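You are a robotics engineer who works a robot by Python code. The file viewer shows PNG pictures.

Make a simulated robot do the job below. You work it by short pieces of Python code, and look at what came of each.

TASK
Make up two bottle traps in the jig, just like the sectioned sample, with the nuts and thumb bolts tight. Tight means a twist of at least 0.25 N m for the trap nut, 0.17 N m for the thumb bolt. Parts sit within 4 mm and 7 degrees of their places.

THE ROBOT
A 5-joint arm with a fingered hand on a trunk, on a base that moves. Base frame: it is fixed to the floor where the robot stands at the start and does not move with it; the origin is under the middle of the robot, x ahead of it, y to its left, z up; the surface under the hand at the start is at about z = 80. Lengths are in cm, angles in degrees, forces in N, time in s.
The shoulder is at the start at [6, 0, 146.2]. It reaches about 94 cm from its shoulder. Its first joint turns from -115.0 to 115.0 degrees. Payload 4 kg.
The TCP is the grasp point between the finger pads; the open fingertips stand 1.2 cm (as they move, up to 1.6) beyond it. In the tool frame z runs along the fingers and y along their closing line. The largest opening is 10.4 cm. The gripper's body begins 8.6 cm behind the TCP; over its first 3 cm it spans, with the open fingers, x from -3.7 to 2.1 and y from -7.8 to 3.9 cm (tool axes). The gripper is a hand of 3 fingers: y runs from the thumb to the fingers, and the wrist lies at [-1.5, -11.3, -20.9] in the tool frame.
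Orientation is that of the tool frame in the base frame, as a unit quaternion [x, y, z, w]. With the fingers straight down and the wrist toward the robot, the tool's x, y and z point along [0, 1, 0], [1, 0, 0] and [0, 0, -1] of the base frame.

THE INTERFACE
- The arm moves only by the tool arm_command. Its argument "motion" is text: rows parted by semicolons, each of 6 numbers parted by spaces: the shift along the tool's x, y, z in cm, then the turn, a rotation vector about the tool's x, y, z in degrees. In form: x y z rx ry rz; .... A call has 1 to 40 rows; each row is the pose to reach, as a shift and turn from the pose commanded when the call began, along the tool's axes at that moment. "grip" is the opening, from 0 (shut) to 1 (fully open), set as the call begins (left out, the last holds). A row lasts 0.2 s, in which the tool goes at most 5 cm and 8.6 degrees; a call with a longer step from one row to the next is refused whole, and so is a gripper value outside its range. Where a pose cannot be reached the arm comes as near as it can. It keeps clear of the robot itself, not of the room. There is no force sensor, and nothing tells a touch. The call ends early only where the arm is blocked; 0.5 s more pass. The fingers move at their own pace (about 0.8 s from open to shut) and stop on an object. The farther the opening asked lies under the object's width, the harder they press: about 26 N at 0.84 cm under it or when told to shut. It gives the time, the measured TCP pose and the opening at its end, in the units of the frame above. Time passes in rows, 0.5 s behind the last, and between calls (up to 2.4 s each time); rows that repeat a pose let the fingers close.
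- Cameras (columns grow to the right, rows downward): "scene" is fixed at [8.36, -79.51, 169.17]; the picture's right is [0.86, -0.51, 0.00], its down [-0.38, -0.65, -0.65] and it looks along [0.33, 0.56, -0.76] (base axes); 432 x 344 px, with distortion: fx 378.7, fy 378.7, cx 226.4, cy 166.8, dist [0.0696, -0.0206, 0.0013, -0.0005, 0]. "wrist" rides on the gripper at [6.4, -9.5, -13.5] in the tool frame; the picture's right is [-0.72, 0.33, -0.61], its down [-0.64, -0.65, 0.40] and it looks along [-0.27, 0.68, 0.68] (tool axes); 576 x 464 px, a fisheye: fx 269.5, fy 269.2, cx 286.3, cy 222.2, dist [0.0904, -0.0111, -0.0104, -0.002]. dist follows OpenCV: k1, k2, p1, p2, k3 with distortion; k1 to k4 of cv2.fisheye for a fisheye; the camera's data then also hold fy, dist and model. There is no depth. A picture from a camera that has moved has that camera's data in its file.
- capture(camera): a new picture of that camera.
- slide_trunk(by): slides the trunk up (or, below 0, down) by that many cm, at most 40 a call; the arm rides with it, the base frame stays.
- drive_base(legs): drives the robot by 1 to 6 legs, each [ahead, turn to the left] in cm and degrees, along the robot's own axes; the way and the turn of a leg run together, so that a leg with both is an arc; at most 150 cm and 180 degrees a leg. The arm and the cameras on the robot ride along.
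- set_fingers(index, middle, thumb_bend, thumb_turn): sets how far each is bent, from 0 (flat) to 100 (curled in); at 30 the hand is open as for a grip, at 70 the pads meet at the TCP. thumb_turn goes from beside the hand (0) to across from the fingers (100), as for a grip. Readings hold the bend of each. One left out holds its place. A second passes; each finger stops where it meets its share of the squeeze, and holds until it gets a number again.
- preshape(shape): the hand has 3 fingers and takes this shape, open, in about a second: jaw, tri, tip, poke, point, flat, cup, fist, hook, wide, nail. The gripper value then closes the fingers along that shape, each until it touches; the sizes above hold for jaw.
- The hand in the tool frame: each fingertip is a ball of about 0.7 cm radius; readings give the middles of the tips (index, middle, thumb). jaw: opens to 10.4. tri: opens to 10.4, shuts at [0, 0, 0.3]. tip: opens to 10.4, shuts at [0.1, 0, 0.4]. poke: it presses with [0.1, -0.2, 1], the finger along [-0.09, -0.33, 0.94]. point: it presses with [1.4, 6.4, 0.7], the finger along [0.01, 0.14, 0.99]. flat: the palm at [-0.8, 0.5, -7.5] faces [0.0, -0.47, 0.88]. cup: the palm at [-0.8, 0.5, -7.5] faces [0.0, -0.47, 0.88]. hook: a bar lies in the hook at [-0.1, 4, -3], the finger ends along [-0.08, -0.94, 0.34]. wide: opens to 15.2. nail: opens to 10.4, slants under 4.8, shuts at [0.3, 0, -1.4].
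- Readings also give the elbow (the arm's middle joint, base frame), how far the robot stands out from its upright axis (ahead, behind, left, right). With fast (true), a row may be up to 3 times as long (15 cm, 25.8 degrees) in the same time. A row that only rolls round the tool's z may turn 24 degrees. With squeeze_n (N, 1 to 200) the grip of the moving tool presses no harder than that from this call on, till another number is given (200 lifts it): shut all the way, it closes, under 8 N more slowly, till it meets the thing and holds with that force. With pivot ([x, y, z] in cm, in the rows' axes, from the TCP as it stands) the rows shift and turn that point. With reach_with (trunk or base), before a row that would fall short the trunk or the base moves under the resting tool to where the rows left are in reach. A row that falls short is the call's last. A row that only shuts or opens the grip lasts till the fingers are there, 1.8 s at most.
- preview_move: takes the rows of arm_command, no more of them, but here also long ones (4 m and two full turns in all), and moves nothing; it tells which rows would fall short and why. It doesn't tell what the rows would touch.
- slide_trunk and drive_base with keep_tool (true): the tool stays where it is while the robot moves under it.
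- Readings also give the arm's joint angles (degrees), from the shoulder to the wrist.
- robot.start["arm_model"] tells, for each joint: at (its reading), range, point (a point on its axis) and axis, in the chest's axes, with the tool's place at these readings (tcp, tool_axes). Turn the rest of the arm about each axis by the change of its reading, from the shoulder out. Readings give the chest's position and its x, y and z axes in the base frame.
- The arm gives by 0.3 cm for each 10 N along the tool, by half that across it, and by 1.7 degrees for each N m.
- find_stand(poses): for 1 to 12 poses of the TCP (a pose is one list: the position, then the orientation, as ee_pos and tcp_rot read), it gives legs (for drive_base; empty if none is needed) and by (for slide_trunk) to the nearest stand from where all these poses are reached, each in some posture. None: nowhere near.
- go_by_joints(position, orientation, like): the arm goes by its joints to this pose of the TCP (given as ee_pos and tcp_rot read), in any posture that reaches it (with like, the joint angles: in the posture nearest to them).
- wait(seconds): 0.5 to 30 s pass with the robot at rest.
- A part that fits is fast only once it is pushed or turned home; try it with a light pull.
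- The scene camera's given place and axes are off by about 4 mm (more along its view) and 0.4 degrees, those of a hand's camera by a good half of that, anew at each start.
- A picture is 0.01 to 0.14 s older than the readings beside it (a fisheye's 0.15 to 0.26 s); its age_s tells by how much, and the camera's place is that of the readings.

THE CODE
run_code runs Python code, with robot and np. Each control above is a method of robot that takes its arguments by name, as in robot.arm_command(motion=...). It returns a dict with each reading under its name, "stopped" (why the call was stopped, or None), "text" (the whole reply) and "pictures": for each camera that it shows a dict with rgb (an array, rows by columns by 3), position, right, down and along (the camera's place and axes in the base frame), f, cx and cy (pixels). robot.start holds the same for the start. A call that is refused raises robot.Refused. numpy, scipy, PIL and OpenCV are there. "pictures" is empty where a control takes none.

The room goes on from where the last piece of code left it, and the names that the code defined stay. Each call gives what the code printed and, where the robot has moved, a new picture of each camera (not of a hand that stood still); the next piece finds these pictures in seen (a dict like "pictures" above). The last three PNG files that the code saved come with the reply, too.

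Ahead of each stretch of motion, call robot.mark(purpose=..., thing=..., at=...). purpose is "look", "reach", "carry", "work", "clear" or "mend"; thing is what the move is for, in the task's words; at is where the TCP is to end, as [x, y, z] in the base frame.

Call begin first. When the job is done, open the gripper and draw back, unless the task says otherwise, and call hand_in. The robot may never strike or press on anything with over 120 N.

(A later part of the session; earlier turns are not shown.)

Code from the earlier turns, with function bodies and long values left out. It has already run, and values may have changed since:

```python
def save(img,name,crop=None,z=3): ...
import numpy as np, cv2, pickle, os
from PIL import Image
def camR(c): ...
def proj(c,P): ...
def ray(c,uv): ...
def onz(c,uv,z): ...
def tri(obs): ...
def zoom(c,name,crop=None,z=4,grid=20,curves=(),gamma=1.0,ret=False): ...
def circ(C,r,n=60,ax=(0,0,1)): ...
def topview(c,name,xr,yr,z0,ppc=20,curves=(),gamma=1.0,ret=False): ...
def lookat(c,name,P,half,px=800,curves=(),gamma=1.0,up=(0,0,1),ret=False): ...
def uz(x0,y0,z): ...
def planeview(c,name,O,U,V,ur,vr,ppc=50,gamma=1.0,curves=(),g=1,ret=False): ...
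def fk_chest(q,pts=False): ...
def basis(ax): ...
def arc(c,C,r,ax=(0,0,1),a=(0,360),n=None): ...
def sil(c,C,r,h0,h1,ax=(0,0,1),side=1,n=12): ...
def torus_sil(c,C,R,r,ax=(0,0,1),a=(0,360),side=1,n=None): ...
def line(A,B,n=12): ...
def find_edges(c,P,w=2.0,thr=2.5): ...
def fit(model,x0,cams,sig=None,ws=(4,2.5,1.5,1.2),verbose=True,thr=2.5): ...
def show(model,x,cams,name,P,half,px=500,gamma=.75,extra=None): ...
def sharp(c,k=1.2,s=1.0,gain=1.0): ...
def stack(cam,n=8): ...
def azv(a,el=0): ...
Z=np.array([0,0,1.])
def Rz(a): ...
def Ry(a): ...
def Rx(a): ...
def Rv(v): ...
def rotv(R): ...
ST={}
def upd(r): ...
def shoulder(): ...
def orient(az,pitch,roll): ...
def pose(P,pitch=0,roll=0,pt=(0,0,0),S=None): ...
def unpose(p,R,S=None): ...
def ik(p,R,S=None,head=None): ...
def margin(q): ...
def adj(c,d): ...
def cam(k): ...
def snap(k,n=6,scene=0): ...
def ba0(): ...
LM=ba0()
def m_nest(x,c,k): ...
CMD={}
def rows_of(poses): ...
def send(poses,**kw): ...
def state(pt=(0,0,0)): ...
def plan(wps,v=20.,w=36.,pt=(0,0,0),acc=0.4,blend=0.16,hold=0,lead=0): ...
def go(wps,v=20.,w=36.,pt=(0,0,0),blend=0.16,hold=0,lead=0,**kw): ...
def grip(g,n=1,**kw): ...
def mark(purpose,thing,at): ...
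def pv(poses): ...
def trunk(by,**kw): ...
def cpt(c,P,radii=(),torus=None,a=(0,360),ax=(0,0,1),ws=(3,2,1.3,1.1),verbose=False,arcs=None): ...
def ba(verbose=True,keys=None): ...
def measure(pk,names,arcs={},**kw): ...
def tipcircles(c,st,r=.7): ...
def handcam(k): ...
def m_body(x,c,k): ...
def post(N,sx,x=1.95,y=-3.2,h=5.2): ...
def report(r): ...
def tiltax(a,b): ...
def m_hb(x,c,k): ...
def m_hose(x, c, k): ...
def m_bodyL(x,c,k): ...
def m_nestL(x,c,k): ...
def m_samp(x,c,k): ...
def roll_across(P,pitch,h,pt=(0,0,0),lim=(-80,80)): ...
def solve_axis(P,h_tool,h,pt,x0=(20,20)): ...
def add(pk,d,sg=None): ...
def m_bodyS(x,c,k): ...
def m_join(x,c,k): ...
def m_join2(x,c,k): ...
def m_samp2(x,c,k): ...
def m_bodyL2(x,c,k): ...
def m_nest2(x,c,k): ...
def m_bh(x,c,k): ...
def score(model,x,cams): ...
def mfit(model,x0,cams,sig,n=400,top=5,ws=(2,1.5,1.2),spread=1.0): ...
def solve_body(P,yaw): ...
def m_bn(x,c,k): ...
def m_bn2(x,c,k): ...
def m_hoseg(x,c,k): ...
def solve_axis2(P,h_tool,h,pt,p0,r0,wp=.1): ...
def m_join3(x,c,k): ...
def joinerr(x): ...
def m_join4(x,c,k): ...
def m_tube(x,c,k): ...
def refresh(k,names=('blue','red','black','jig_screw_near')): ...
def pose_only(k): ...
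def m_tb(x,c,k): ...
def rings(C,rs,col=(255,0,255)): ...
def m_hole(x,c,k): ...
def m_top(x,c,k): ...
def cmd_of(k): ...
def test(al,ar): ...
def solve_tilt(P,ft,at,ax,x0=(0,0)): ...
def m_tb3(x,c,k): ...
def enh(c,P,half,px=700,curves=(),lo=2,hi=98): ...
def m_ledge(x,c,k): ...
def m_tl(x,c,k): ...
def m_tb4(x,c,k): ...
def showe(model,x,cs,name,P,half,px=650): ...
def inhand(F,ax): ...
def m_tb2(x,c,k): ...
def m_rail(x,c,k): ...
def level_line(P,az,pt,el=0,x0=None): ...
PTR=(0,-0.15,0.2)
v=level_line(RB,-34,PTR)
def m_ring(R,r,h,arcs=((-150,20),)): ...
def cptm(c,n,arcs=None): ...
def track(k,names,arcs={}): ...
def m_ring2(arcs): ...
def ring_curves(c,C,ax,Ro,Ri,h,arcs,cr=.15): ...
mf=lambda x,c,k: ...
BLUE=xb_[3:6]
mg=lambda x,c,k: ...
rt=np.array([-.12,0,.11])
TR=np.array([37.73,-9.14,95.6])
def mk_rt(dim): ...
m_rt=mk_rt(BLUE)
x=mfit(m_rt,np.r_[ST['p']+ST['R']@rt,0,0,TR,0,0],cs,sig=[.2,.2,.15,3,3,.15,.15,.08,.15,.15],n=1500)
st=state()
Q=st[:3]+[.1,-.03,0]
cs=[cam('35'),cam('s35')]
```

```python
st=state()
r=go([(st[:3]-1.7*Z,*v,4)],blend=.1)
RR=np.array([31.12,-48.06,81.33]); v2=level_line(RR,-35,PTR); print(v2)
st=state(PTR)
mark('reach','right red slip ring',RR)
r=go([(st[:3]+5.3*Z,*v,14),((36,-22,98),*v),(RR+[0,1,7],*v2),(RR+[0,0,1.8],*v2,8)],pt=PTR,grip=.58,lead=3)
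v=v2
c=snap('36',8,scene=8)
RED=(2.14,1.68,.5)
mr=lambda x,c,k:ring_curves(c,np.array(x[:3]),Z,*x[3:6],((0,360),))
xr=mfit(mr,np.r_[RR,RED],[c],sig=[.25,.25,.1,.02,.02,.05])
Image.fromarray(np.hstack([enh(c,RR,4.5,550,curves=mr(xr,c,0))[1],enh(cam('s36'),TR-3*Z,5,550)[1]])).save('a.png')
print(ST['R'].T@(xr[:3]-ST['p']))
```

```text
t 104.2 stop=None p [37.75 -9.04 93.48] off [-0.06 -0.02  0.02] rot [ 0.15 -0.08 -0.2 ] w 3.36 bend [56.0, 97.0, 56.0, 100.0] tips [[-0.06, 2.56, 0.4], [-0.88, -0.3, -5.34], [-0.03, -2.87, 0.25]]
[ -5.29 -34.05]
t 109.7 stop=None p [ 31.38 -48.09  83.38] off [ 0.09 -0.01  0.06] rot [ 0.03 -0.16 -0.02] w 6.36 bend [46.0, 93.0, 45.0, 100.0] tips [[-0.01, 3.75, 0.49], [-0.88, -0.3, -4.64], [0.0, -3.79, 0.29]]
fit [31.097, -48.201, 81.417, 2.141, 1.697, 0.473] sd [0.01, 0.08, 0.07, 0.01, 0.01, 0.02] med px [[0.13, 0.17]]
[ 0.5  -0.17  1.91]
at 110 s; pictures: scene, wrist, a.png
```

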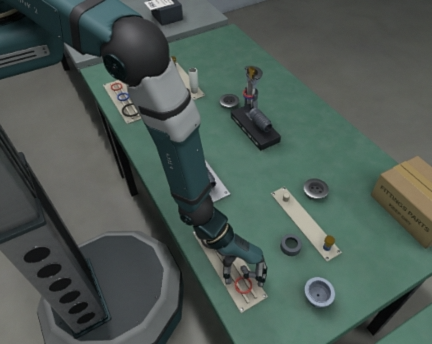

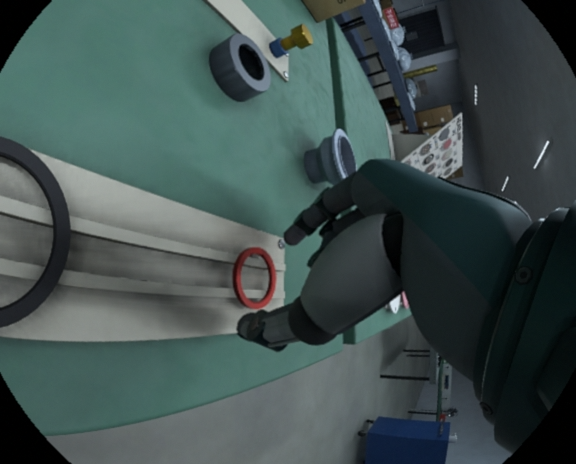

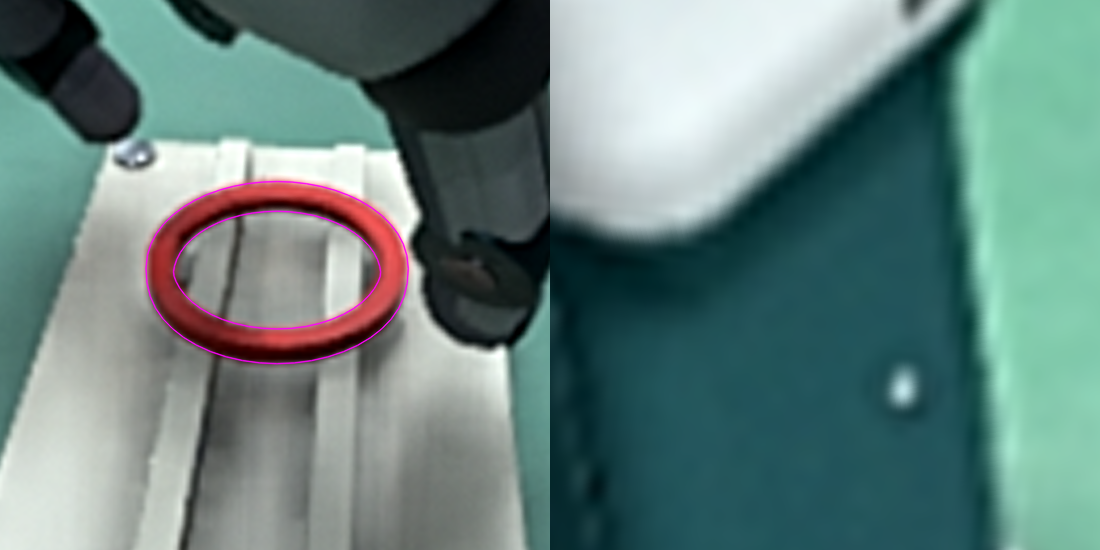

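```python
r=go([((31.06,-48.1,81.38),*v)],v=6,pt=PTR,blend=.1,grip=.55)
r=grip(0,n=6,squeeze_n=5)
c=snap('37',6)
RED=(2.14,1.69,.48)
mg=lambda x,c,k:ring_curves(c,np.array(x[:3]),tiltax(x[3],x[4]),*RED,((-180,50),))
xr=mfit(mg,np.r_[ST['p']+ST['R']@rt,0,0],[c],sig=[.2,.2,.2,3,3]); rt=ST['R'].T@(xr[:3]-ST['p']); print(rt)
ok=3.2<ST['gripper_width']<4.0 and np.linalg.norm(rt-[0,-.1,.15])<.4 and np.hypot(*xr[3:5])<5
if ok:
    st=state(rt)
    mark('carry','right red slip ring',(37.7,-9.1,93.3))
    r=go([(st[:3]+[0,0,2],*v,6),(st[:3]+[1,7,13],*v),(TR+[0,0,2.6],*v),(TR+[0,0,1.05],*v,6)],pt=rt)
    c=snap('38',8,scene=12); cs=[cam('38'),cam('s38')]
    def mk_rt(dim):
        def m(x,c,k):
            C=np.array(x[:3]); ax=tiltax(x[3],x[4]); T=np.array(x[5:8])
            if c['model']=='radial':
                o=np.array([x[8],x[9],0]); return ring_curves(c,C+o,ax,*dim,((-50,50),(125,235)))+ring_curves(c,C+o,ax,*dim,((50,125),))[1:]+[sil(c,T+o,1.62,-3.5,-1.8,side=1),sil(c,T+o,1.62,-3.5,-1.8,side=-1)]
            return ring_curves(c,C,ax,*dim,((-190,40),))+[arc(c,T,1.32,a=(135,230)),sil(c,T,1.6,-3.5,-1.2,side=-1),sil(c,T,1.6,-3.5,-2,side=1)]
        return m
    m_rt=mk_rt(RED)
    x=mfit(m_rt,np.r_[ST['p']+ST['R']@rt,0,0,TR,0,0],cs,sig=[.2,.2,.15,3,3,.15,.15,.08,.15,.15],n=1500)
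    showe(m_rt,x,cs,'a.png',TR-1.5*Z,5.5,650); print('err',x[:3]-x[5:8])
else: showe(mg,xr,[c],'a.png',xr[:3],4.5,600)
```

```text
t 110.7 stop=None p [ 31.26 -48.13  81.67] off [ 0.03 -0.01  0.1 ] rot [ 0.15 -0.09  0.12] w 5.85 bend [47.0, 93.0, 47.0, 100.0] tips [[0.02, 3.53, 0.35], [-0.89, -0.37, -4.72], [0.0, -3.71, 0.26]]
t 112.4 stop=None p [ 31.28 -48.15  81.67] off [ 0.05 -0.03  0.1 ] rot [-0.02 -0.06  0.03] w 3.59 bend [57.0, 95.0, 55.0, 100.0] tips [[-0.01, 2.39, 0.34], [-0.92, -0.27, -5.02], [0.02, -2.7, 0.27]]
fit [31.321, -48.179, 81.474, 0.727, 0.317] sd [0.03, 0.13, 0.1, 0.74, 0.52] med px [[0.14, 0.12]]
[0.07 0.05 0.18]
t 116.3 stop=None p [37.78 -9.28 96.8 ] off [ 0.1  -0.13 -0.05] rot [ 0.26 -0.15 -0.2 ] w 3.62 bend [57.0, 98.0, 55.0, 100.0] tips [[-0.01, 2.39, 0.34], [-0.9, -0.36, -5.41], [0.02, -2.7, 0.27]]
fit [37.627, -9.321, 96.642, -0.567, 0.919, 37.862, -9.117, 95.529, -0.104, -0.068] sd [0.05, 0.04, 0.05, 0.44, 0.54, 0.05, 0.04, 0.04, 0.04, 0.08] med px [[0.19, 0.14, 0.11, 0.22, 0.24], [0.15, 0.81, 0.07, 0.08, 0.11, 0.05, 0.31]]
err [-0.24 -0.2   1.11]
at 116 s; pictures: scene, wrist, a.png
```

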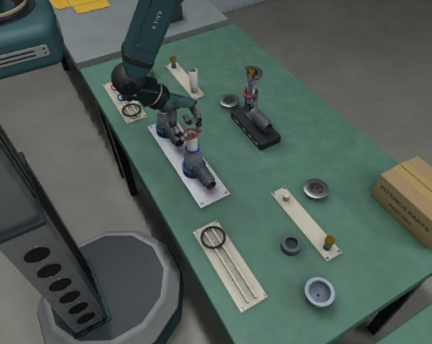

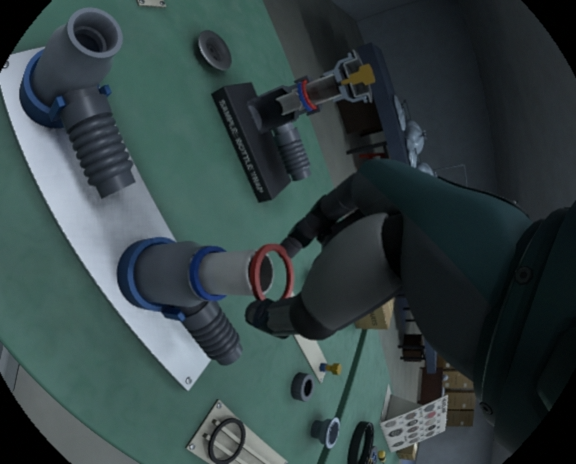

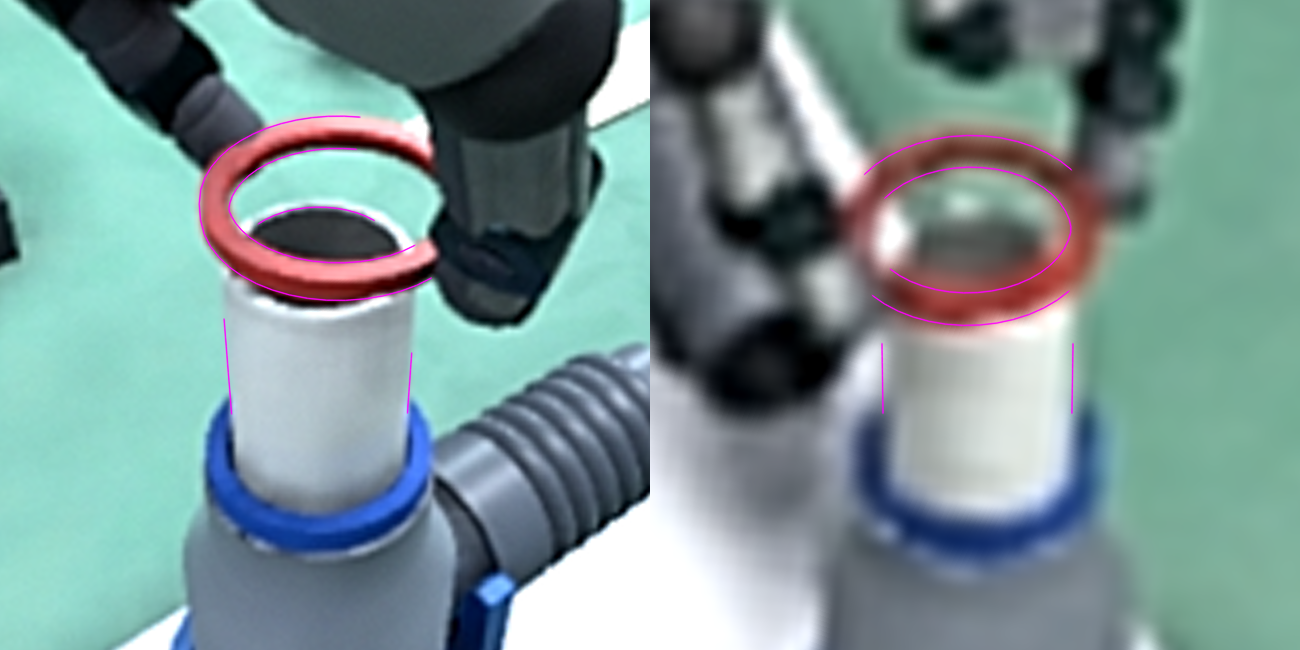

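```python
st=state(); Q=st[:3]+[.21,.16,0]
r=go([(Q-.4*Z,*v,2),(Q-1.6*Z,*v,2)],blend=.1)
c=snap('39',6,scene=8)
cs=[cam('39'),cam('s39')]
showe(None,None,cs,'a.png',TR,5,500)
```

```text
t 117.9 stop=None p [37.81 -8.98 95.13] off [-0.08  0.01 -0.12] rot [ 0.11 -0.23 -0.06] w 3.69 bend [57.0, 97.0, 54.0, 100.0] tips [[-0.01, 2.39, 0.34], [-0.91, -0.22, -5.25], [-0.08, -2.77, 0.32]]
at 118 s; pictures: scene, wrist, a.png
```

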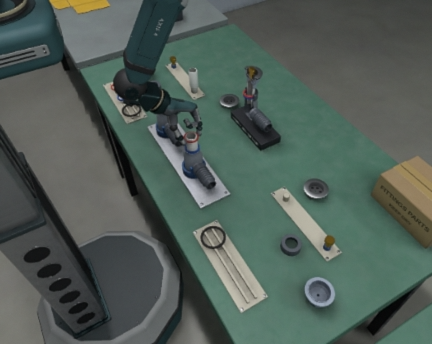

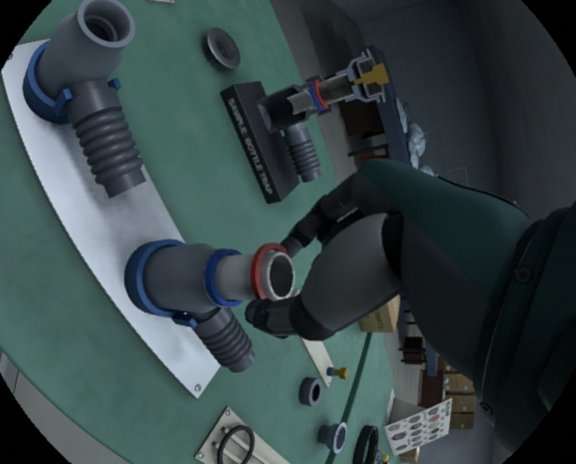

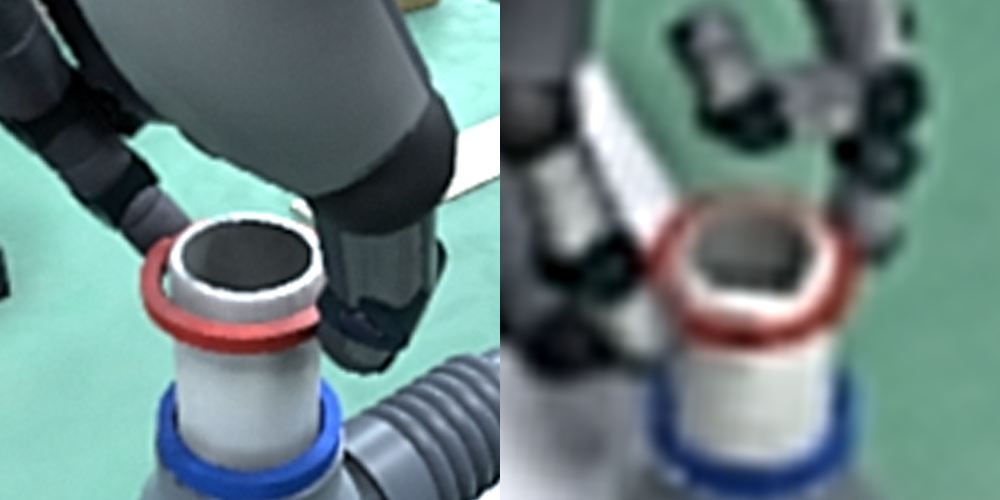

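```python
st=state()
r=go([(st[:3]-1.6*Z,*v,4)],blend=.1)
NUT=np.r_[LM['nut_top'][:2],81.1]; PTN=(-0.2,-0.15,0.25)
st=state(PTN)
mark('reach','right trap nut',NUT)
r=go([(st[:3]+5.3*Z,*v,14),((42,-24,97.5),v[0]*.6,v[1]*.7),(NUT+[0,0,9],0,0),(NUT+[0,0,4.2],0,0,10)],pt=PTN,grip=.6,lead=3)
r=robot.preshape(shape='jaw'); report(r)
c=snap('40',8,scene=8)
def m_nut(x,c,k):
    T=np.array(x[:3]); Ro,Ri,h=x[3:6]
    return [arc(c,T,Ri,a=(0,360)),arc(c,T,Ro-.1,a=(130,250)),sil(c,T,Ro,-h+.3,-.3,side=-1,n=6),arc(c,T-(h-.05)*Z,Ro,a=(-80,40))]
cs=[c,cam('31'),cam('36')]
xn=mfit(m_nut,np.r_[LM['nut_top'],2.7,1.65,2.05],cs[:1],sig=[.2,.2,.05,.05,.03,.1])
showe(m_nut,xn,cs,'a.png',NUT,4.5,450); print(ST['R'].T@(xn[:3]-ST['p']))
```

```text
t 119.1 stop=None p [37.91 -9.05 93.45] off [ 0.02 -0.06 -0.2 ] rot [ 0.03 -0.19 -0.25] w 3.65 bend [57.0, 97.0, 55.0, 100.0] tips [[-0.01, 2.39, 0.34], [-0.91, -0.22, -5.25], [-0.1, -2.91, 0.32]]
t 124.5 stop=None p [ 48.12 -44.92  85.59] off [0.19 0.06 0.04] rot [0.11 0.04 0.05] w 6.54 bend [45.0, 93.0, 44.0, 100.0] tips [[-0.01, 3.73, 0.39], [-0.85, -0.29, -4.68], [-0.03, -4.07, 0.25]]
t 125.4 stop=None p [ 48.11 -44.91  85.6 ] off [0.18 0.07 0.05] rot [ 0.15 -0.07  0.05] w 9.30 bend [31.0, 35.0, 35.0, 98.0] tips [[0.56, 5.82, 0.34], [-1.2, 5.3, 0.39], [0.0, -5.92, 0.2]]
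fit [47.769, -45.243, 82.141, 2.717, 1.665, 2.171] sd [0.01, 0.03, 0.05, 0.02, 0.01, 0.06] med px [[0.08, 0.15, 0.25, 0.2]]
[-0.49  0.03  3.46]
at 126 s; pictures: scene, wrist, a.png
```

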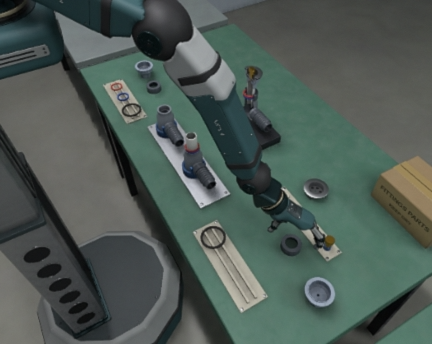

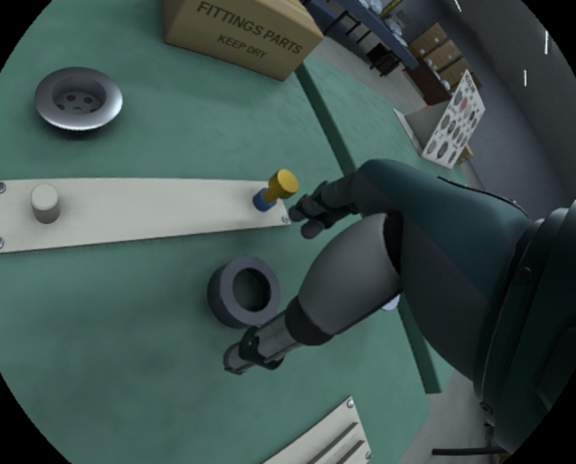

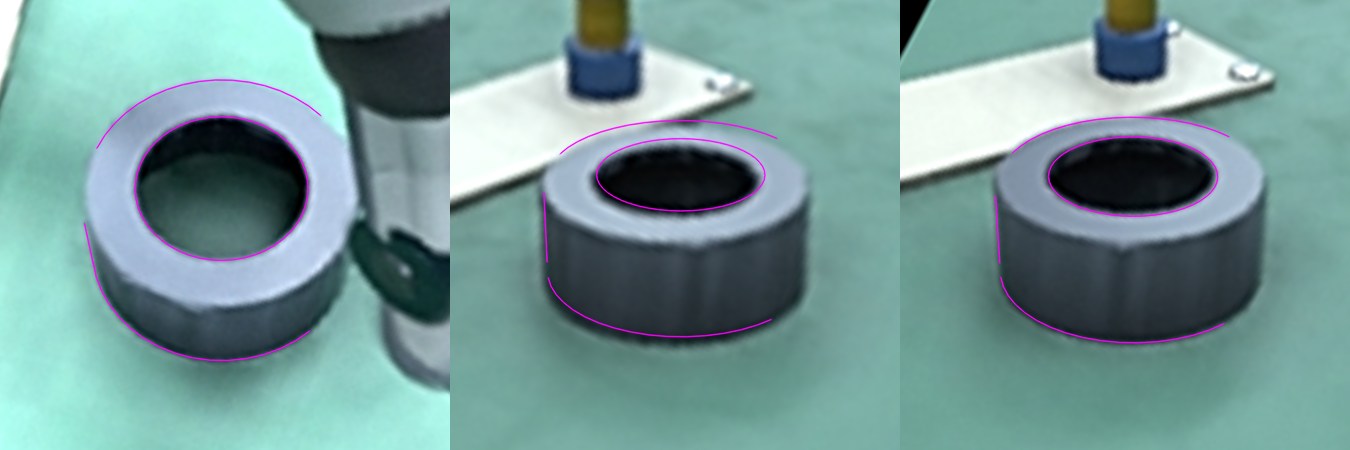

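```python
st=state(); Q=st[:3]+CMD['R']@np.array([-.2,.12,4.2])
r=go([(Q,0,0)],v=7,grip=.72,lead=1,blend=.12)
r=grip(0,squeeze_n=10)
c=snap('41',6)
NO,NI,NH=2.72,1.665,2.12
def m_nuth(x,c,k):
    T=np.array(x[:3]); ax=tiltax(x[3],x[4])
    return [arc(c,T,NI,ax,(-200,30)),arc(c,T,NO-.1,ax,(-130,20)),sil(c,T,NO,-NH+.3,-.3,ax,side=-1,n=6),arc(c,T-(NH-.05)*ax,NO,ax,(-80,20))]
xn=mfit(m_nuth,np.r_[ST['p']+ST['R']@[-.2,-.15,-.8],0,0],[c],sig=[.2,.2,.15,2,2]); nt=ST['R'].T@(xn[:3]-ST['p']); print(nt)
showe(m_nuth,xn,[c],'b.png',xn[:3],4.5,500)
ok=4.3<ST['gripper_width']<5.3 and np.linalg.norm(nt-[-.2,-.15,-.8])<.5 and np.hypot(*xn[3:5])<4
if ok:
    st=state(nt)
    mark('carry','right trap nut',(37.7,-9.1,91.6))
    r=go([(st[:3]+[0,0,3],0,0,8),(st[:3]+[-2,8,15],0,0),(TR+[0,0,4.4],0,0),(TR+[0,0,2.9],0,0,6)],pt=nt)
    c=snap('42',8,scene=12); cs=[cam('42'),cam('s42')]
    showe(None,None,cs,'a.png',TR-1*Z,6.5,650)
```

```text
t 128.3 stop=None p [ 47.98 -45.1   81.42] off [0.12 0.1  0.07] rot [0.   0.   0.24] w 7.27 bend [41.0, 41.0, 43.0, 99.0] tips [[0.58, 4.44, 0.35], [-1.1, 4.4, 0.37], [-0.03, -4.54, 0.24]]
t 129.8 stop=None p [ 47.97 -45.09  81.45] off [0.11 0.11 0.1 ] rot [0.   0.   0.24] w 4.77 bend [52.0, 53.0, 50.0, 100.0] tips [[0.62, 2.99, 0.36], [-1.08, 2.99, 0.39], [-0.01, -3.3, 0.28]]
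fit [47.841, -45.053, 82.275, 0.698, -0.619] sd [0.02, 0.05, 0.06, 0.59, 0.43] med px [[0.19, 0.17, 0.35, 0.18]]
[-0.07 -0.11 -0.82]
t 133.9 stop=None p [37.88 -9.09 97.6 ] off [ 0.02  0.02 -0.08] rot [ 0.09  0.07 -0.02] w 4.61 bend [52.0, 53.0, 50.0, 100.0] tips [[0.62, 2.99, 0.36], [-1.09, 2.9, 0.42], [-0.04, -3.16, 0.33]]
at 134 s; pictures: scene, wrist, b.png, a.png
```

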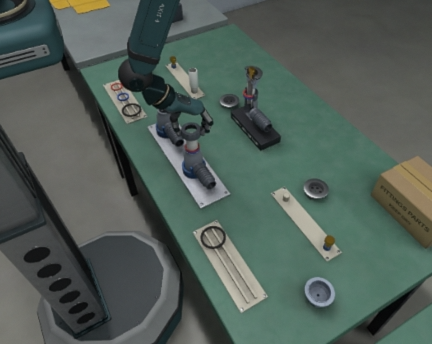

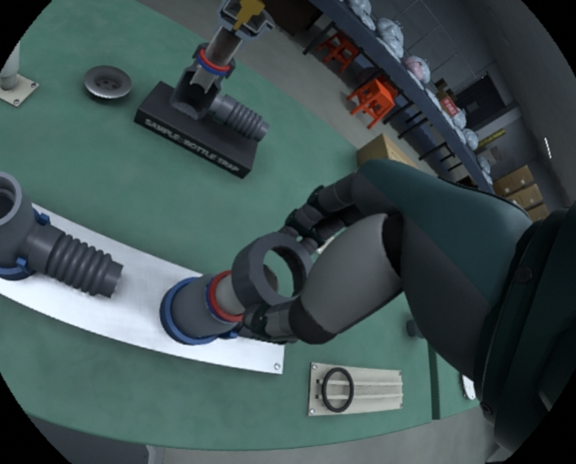

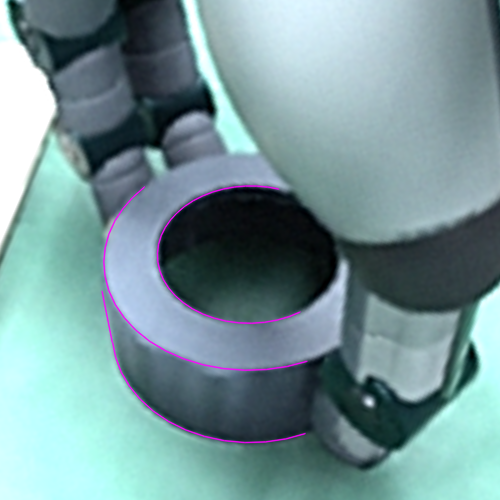

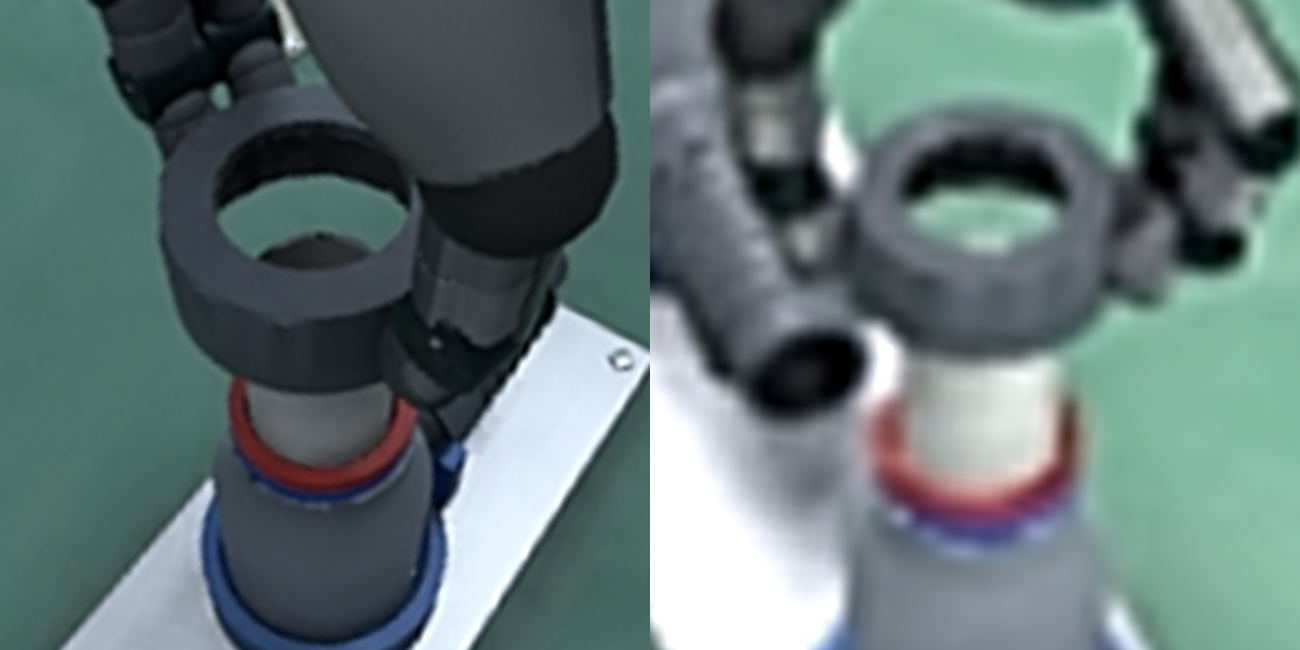

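```python
def m_nt(x,c,k):
    C=np.array(x[:3]); ax=tiltax(x[3],x[4]); T=np.array(x[5:8]); hi=C[2]-T[2]>1.8
    if c['model']=='radial':
        o=np.array([x[8],x[9],0]); return [arc(c,C+o,NI,ax,(90,270)),arc(c,C+o,NO-.1,ax,(130,230)),arc(c,C+o-(NH-.05)*ax,NO,ax,(-30,30)),sil(c,T+o,1.62,-3.4,-2.5,side=1,n=5),sil(c,T+o,1.62,-3.4,-2.5,side=-1,n=5)]+([] if hi else [arc(c,T+o,1.25,a=(110,250))])
    return m_nuth(x,c,k)+[arc(c,T,1.32,a=(140,220) if hi else (110,270)),arc(c,T-3.9*Z,1.66,a=(-60,30)),arc(c,T-4.2*Z,2.14,a=(-60,30))]
x=mfit(m_nt,np.r_[ST['p']+ST['R']@nt,0,0,TR,0,0],cs,sig=[.15,.15,.1,2,2,.15,.15,.08,.15,.15],n=1200); print('err',x[:3]-x[5:8])
e=x[5:8]-x[:3]; st=state()
r=go([(st[:3]+[e[0],e[1],-1.],0,0,4),(st[:3]+[e[0],e[1],e[2]+.85],0,0,3)],blend=.1)
c=snap('43',8,scene=12); cs=[cam('43'),cam('s43')]
x=mfit(m_nt,np.r_[x[5:8]+[0,0,.85],x[3:]],cs,sig=[.15,.15,.1,1,1,.15,.15,.08,.15,.15],n=1200); print('err',x[:3]-x[5:8])
showe(m_nt,x,cs,'a.png',TR-1*Z,5,650)
```

```text
fit [37.969, -9.125, 98.422, 0.971, 1.086, 37.77, -9.106, 95.613, -0.119, -0.244] sd [0.03, 0.03, 0.05, 0.6, 0.46, 0.03, 0.03, 0.07, 0.05, 0.08] med px [[0.21, 0.21, 0.29, 0.43, 1.33, 0.19, 0.09], [0.18, 0.08, 0.04, 0.1, 0.61]]
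err [ 0.2  -0.02  2.81]
t 135.1 stop=None p [37.66 -9.02 95.61] off [-0.    0.07 -0.11] rot [-0.07  0.09  0.06] w 4.61 bend [52.0, 53.0, 50.0, 100.0] tips [[0.62, 2.99, 0.36], [-1.09, 2.9, 0.42], [-0.04, -3.16, 0.33]]
fit [37.833, -9.212, 96.486, 0.794, 1.317, 37.668, -9.034, 95.673, -0.125, -0.023] sd [0.03, 0.03, 0.05, 0.51, 0.43, 0.02, 0.02, 0.04, 0.04, 0.07] med px [[0.17, 0.16, 0.32, 0.74, 0.13, 0.27, 0.28], [0.09, 0.09, 0.04, 0.75, 0.68, 0.57]]
err [ 0.17 -0.18  0.81]
at 135 s; pictures: scene, wrist, a.png
```

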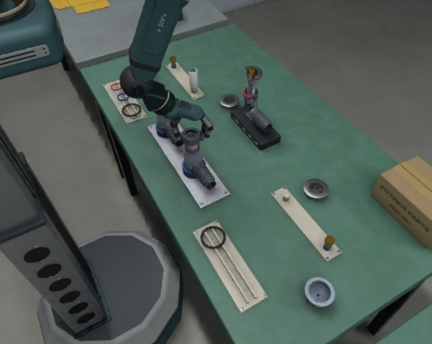

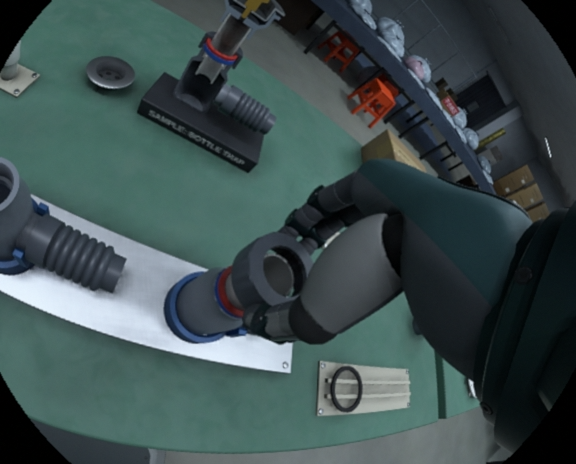

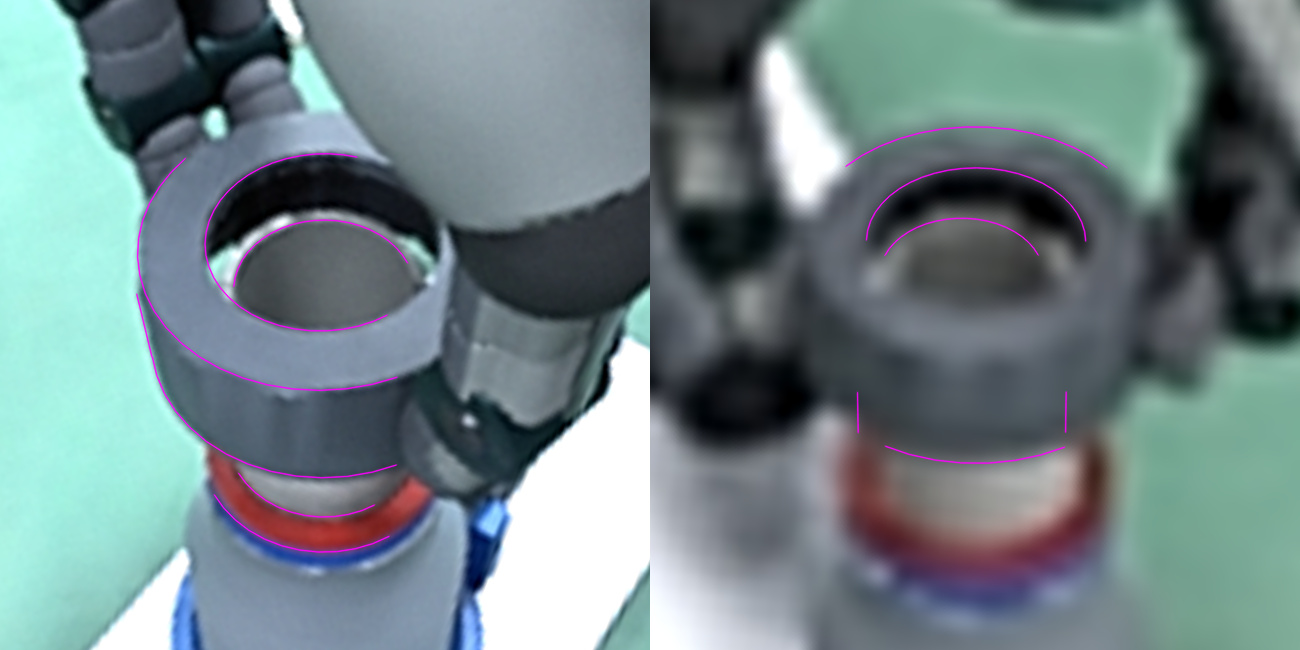

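```python
def m_nt2(x,c,k):
    C=np.array(x[:3]); ax=tiltax(x[3],x[4]); T=np.array(x[5:8]); Rr=T-4.13*Z
    if c['model']=='radial':
        o=np.array([x[8],x[9],0]); return [arc(c,C+o,NI,ax,(90,270)),arc(c,C+o,NO-.1,ax,(130,230)),arc(c,C+o-(NH-.05)*ax,NO,ax,(-30,30)),arc(c,T+o,1.25,a=(110,250))]+ring_curves(c,Rr+o,Z,*RED,((-80,-25),(25,80)))
    return m_nuth(x,c,k)+[arc(c,T,1.32,a=(100,270))]+ring_curves(c,Rr,Z,*RED,((-60,30),))
for zs in (.08,.3):
    x=mfit(m_nt2,np.r_[37.7,-9.15,96.45,.8,1,37.72,-9.1,95.6,-.1,-.1],cs,sig=[.15,.15,zs,1,1,.12,.12,.08,.15,.15],n=1500); print('err',x[:3]-x[5:8])
showe(m_nt2,x,cs,'a.png',TR-1*Z,5,650)
```

```text
fit [37.811, -9.195, 96.515, 0.87, 1.214, 37.727, -9.112, 95.573, -0.082, -0.083] sd [0.03, 0.03, 0.04, 0.51, 0.43, 0.02, 0.02, 0.04, 0.04, 0.07] med px [[0.17, 0.16, 0.3, 0.63, 0.16, 0.11, 0.54], [0.09, 0.05, 0.05, 1.08, 0.31, 0.3, 1.61, 0.13]]
err [ 0.08 -0.08  0.94]
fit [37.768, -9.159, 96.58, 1.091, 1.067, 37.809, -9.128, 95.716, -0.086, -0.178] sd [0.03, 0.03, 0.05, 0.52, 0.41, 0.03, 0.03, 0.05, 0.04, 0.07] med px [[0.17, 0.17, 0.33, 0.41, 0.32, 1.03, 0.65], [0.1, 0.07, 0.07, 0.87, 0.71, 0.14, 0.69, 0.1]]
err [-0.04 -0.03  0.86]
at 135 s; pictures: a.png
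```

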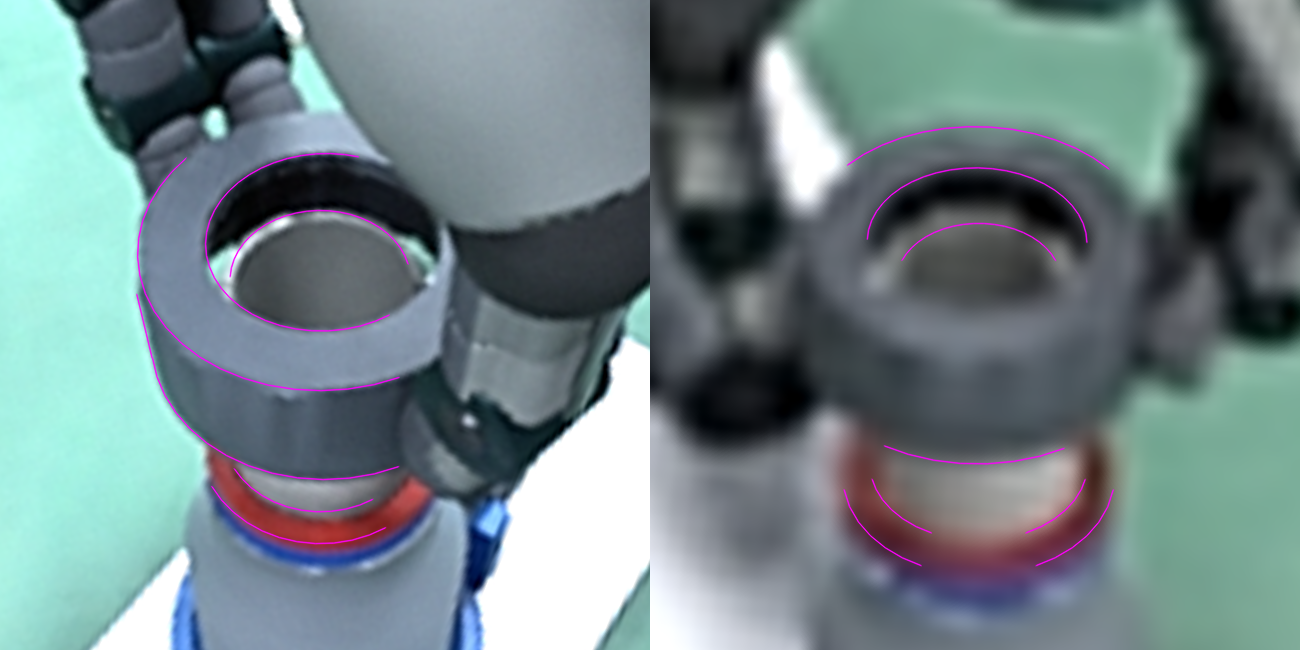

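```python
st=state(); Q=st[:3]+[-.08,.08,0]
r=go([(Q-.3*Z,0,0,2),(Q-1.35*Z,0,0,2)],blend=.1)
if ST['p'][2]-CMD['p'][2]<0.15 and ST['gripper_width']>4.4:
    r=go([(Q-3.3*Z,0,0,3)],blend=.1)
c=snap('44',8,scene=12); cs=[cam('44'),cam('s44')]
def m_nut3(x,c,k):
    C=np.array(x[:3]); ax=tiltax(x[3],x[4]); T=np.array(x[5:8])
    if c['model']=='radial':
        o=np.array([x[8],x[9],0]); return [arc(c,T+o,1.25),arc(c,C+o-(NH-.05)*ax,NO,ax,(-30,30))]
    return [arc(c,C,NO-.1,ax,(-120,10)),sil(c,C,NO,-NH+.3,-.3,ax,side=-1,n=6),arc(c,C-(NH-.05)*ax,NO,ax,(-80,20)),sil(c,T,1.6,-2,-.4,side=-1,n=6),arc(c,C,NI,ax,(-80,10))]
showe(None,None,cs,'a.png',TR-3*Z,5.5,650)
```

```text
t 136.6 stop=None p [37.68 -8.94 94.44] off [0.1  0.07 0.07] rot [-0.07  0.09 -0.02] w 4.61 bend [52.0, 53.0, 50.0, 100.0] tips [[0.62, 2.99, 0.36], [-1.09, 2.9, 0.42], [-0.04, -3.16, 0.33]]
t 138.1 stop=None p [37.63 -9.13 92.35] off [ 0.05 -0.12 -0.07] rot [-0.07  0.09 -0.01] w 4.61 bend [52.0, 53.0, 50.0, 100.0] tips [[0.62, 2.99, 0.36], [-1.09, 2.9, 0.42], [-0.04, -3.16, 0.33]]
at 138 s; pictures: scene, wrist, a.png
```

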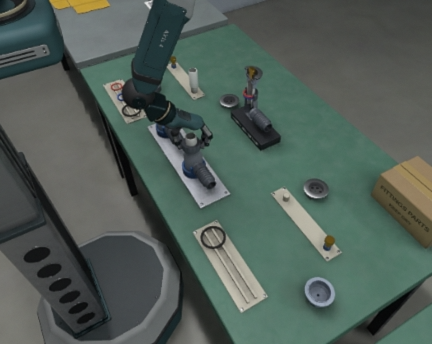

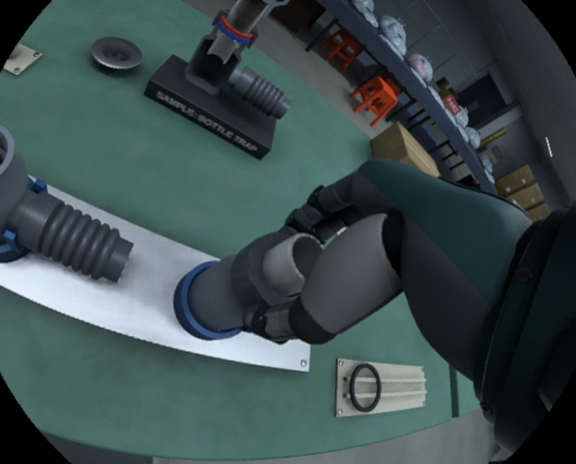

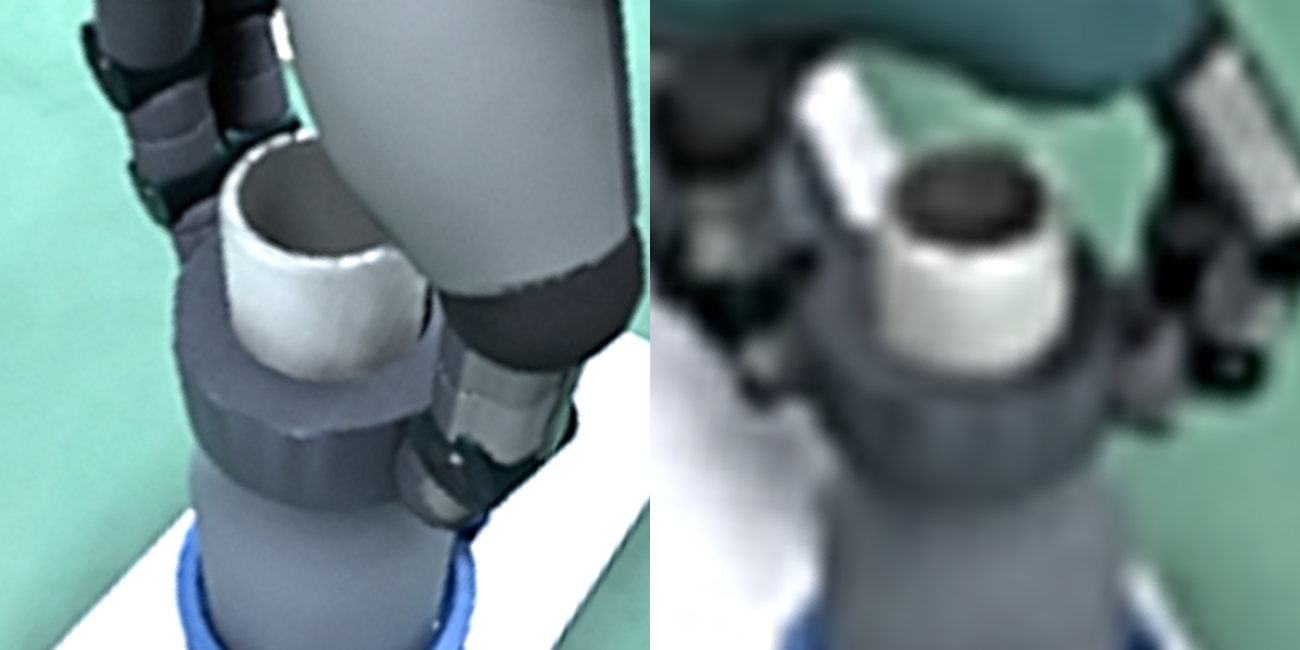

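```python
st=state()
r=go([(st[:3]+[0,-.03,-.85],0,0,1.5)],blend=.1)
c=snap('45',8,scene=12); cs=[cam('45'),cam('s45')]
def m_nut3(x,c,k):
    # tube top xyz, nut top under tube top, tilt, scene offset
    T=np.array(x[:3]); ax=tiltax(x[4],x[5]); C=T-x[3]*ax
    if c['model']=='radial':
        o=np.array([x[6],x[7],0]); return [arc(c,T+o,1.25),arc(c,C+o-(NH-.05)*ax,NO,ax,(-30,30))]
    return [arc(c,C,NO-.1,ax,(-120,10)),sil(c,C,NO,-NH+.3,-.3,ax,side=-1,n=6),arc(c,C-(NH-.05)*ax,NO,ax,(-80,20)),sil(c,T,1.6,-2,-.4,ax,side=-1,n=6),arc(c,C,1.63,ax,(-80,10)),arc(c,T,1.32,ax,(-130,-30))]
for k,h in (('44',2.4),('45',3.0)):
    cs=[cam(k),cam('s'+k)]
    x=mfit(m_nut3,np.r_[TR,h,0,0,0,0],cs,sig=[.15,.15,.1,.25,.7,.7,.15,.15],n=1500)
showe(m_nut3,x,cs,'a.png',TR-3*Z,5.5,650)
```

```text
t 139.1 stop=None p [37.67 -8.96 91.9 ] off [0.09 0.08 0.33] rot [0.   0.   0.04] w 4.44 bend [54.0, 55.0, 51.0, 100.0] tips [[0.53, 2.79, 0.41], [-1.05, 2.74, 0.3], [0.0, -3.11, 0.16]]
fit [37.696, -9.149, 95.607, 2.424, 0.712, 0.995, -0.075, -0.002] sd [0.04, 0.04, 0.05, 0.04, 0.46, 0.38, 0.05, 0.09] med px [[0.38, 0.88, 0.48, 0.37, 0.13, 0.06], [0.08, 0.61]]
fit [37.601, -9.015, 95.525, 2.933, 0.299, 0.423, 0.02, -0.022] sd [0.04, 0.04, 0.05, 0.04, 0.42, 0.33, 0.05, 0.09] med px [[0.55, 0.18, 0.12, 0.09, 0.3, 0.09], [0.15, 0.32]]
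at 139 s; pictures: scene, wrist, a.png
```

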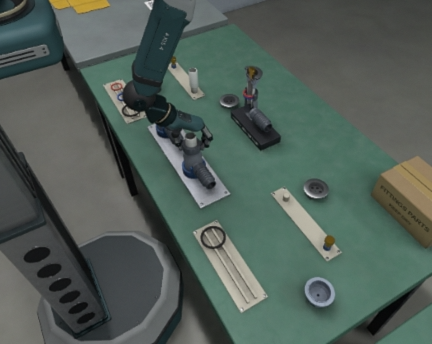

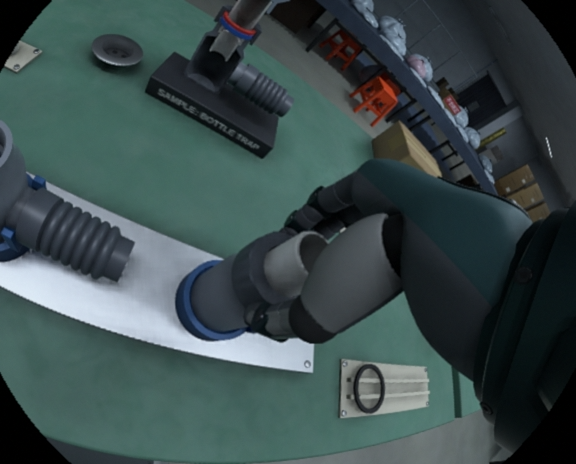

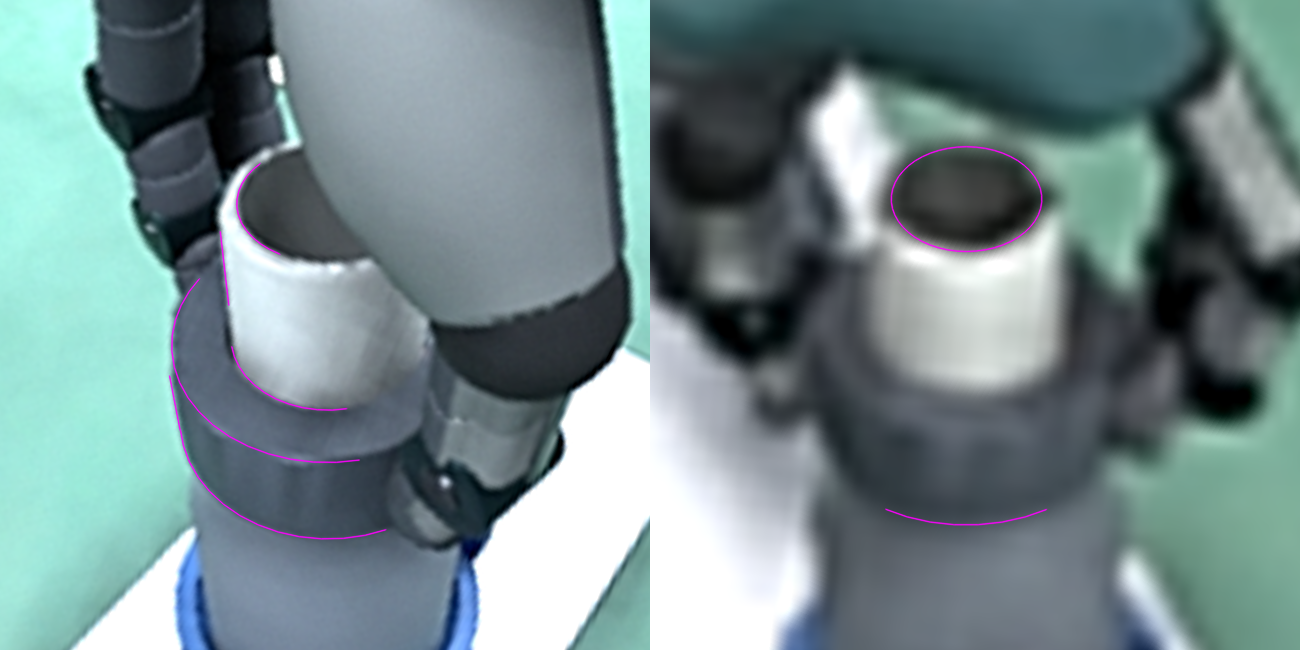

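```python
lib9=r'''
def turn_poses(C0,C1,ps0,ps1,pt,step=8.2,el=0,ease=True):
    """closing line swings from ps0 to ps1 (degrees from the arm's plane, + = anticlockwise) about the upright through C"""
    C0=np.array(C0,float); C1=np.array(C1,float); a0=unpose(*pose(C0,0,0,pt))[0]
    u=np.linspace(0,1,41); D=[]; x0=None
    for s_ in u:
        x0=level_line(C0+(C1-C0)*s_,a0+ps0+(ps1-ps0)*s_,pt,el,x0); D.append(x0)
    D=np.array(D); Rs=[pose(C0,*d,pt)[1] for d in D]
    L=np.r_[0,np.cumsum([np.linalg.norm(rotv(a.T@b)) for a,b in zip(Rs,Rs[1:])])]
    n=int(np.ceil(L[-1]/step+(1.0 if ease else 0))); wts=np.ones(n)
    if ease and n>2: wts[0]=wts[-1]=.5
    ss=np.interp(np.cumsum(wts)/wts.sum()*L[-1],L,u); out=[]
    for s_ in ss:
        C=C0+(C1-C0)*s_; x0=level_line(C,a0+ps0+(ps1-ps0)*s_,pt,el,[np.interp(s_,u,D[:,0]),np.interp(s_,u,D[:,1])]); out.append(pose(C,*x0,pt))
    assert min(margin(ik(*p)) for p in out)>2
    return out
'''
open('lib9.py','w').write(lib9); exec(lib9)
PTN=(-0.15,-0.15,0.33)
st=state(PTN); print(st)
CN=np.array([st[0],st[1],91.36])
mark('work','right trap nut',CN)
P=turn_poses(CN,CN-.03*Z,0,-34,PTN); print(len(P),ik(*P[-1]))
r=send(P)
c=snap('46',8,scene=12); cs=[cam('46'),cam('s46')]
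showe(None,None,cs,'a.png',TR-3*Z,5.5,650)
```

```text
[37.39 -9.13 91.24  0.    0.02]
7 [ 22.45  91.51 121.64 -77.32  39.14]
t 141.0 stop=None p [37.55 -9.28 91.68] off [ 0.08 -0.02 -0.01] rot [-0.03 -0.02  0.07] w 4.25 bend [54.0, 55.0, 53.0, 100.0] tips [[0.53, 2.79, 0.41], [-1.18, 2.71, 0.3], [0.09, -3.06, 0.29]]
at 141 s; pictures: scene, wrist, a.png
```

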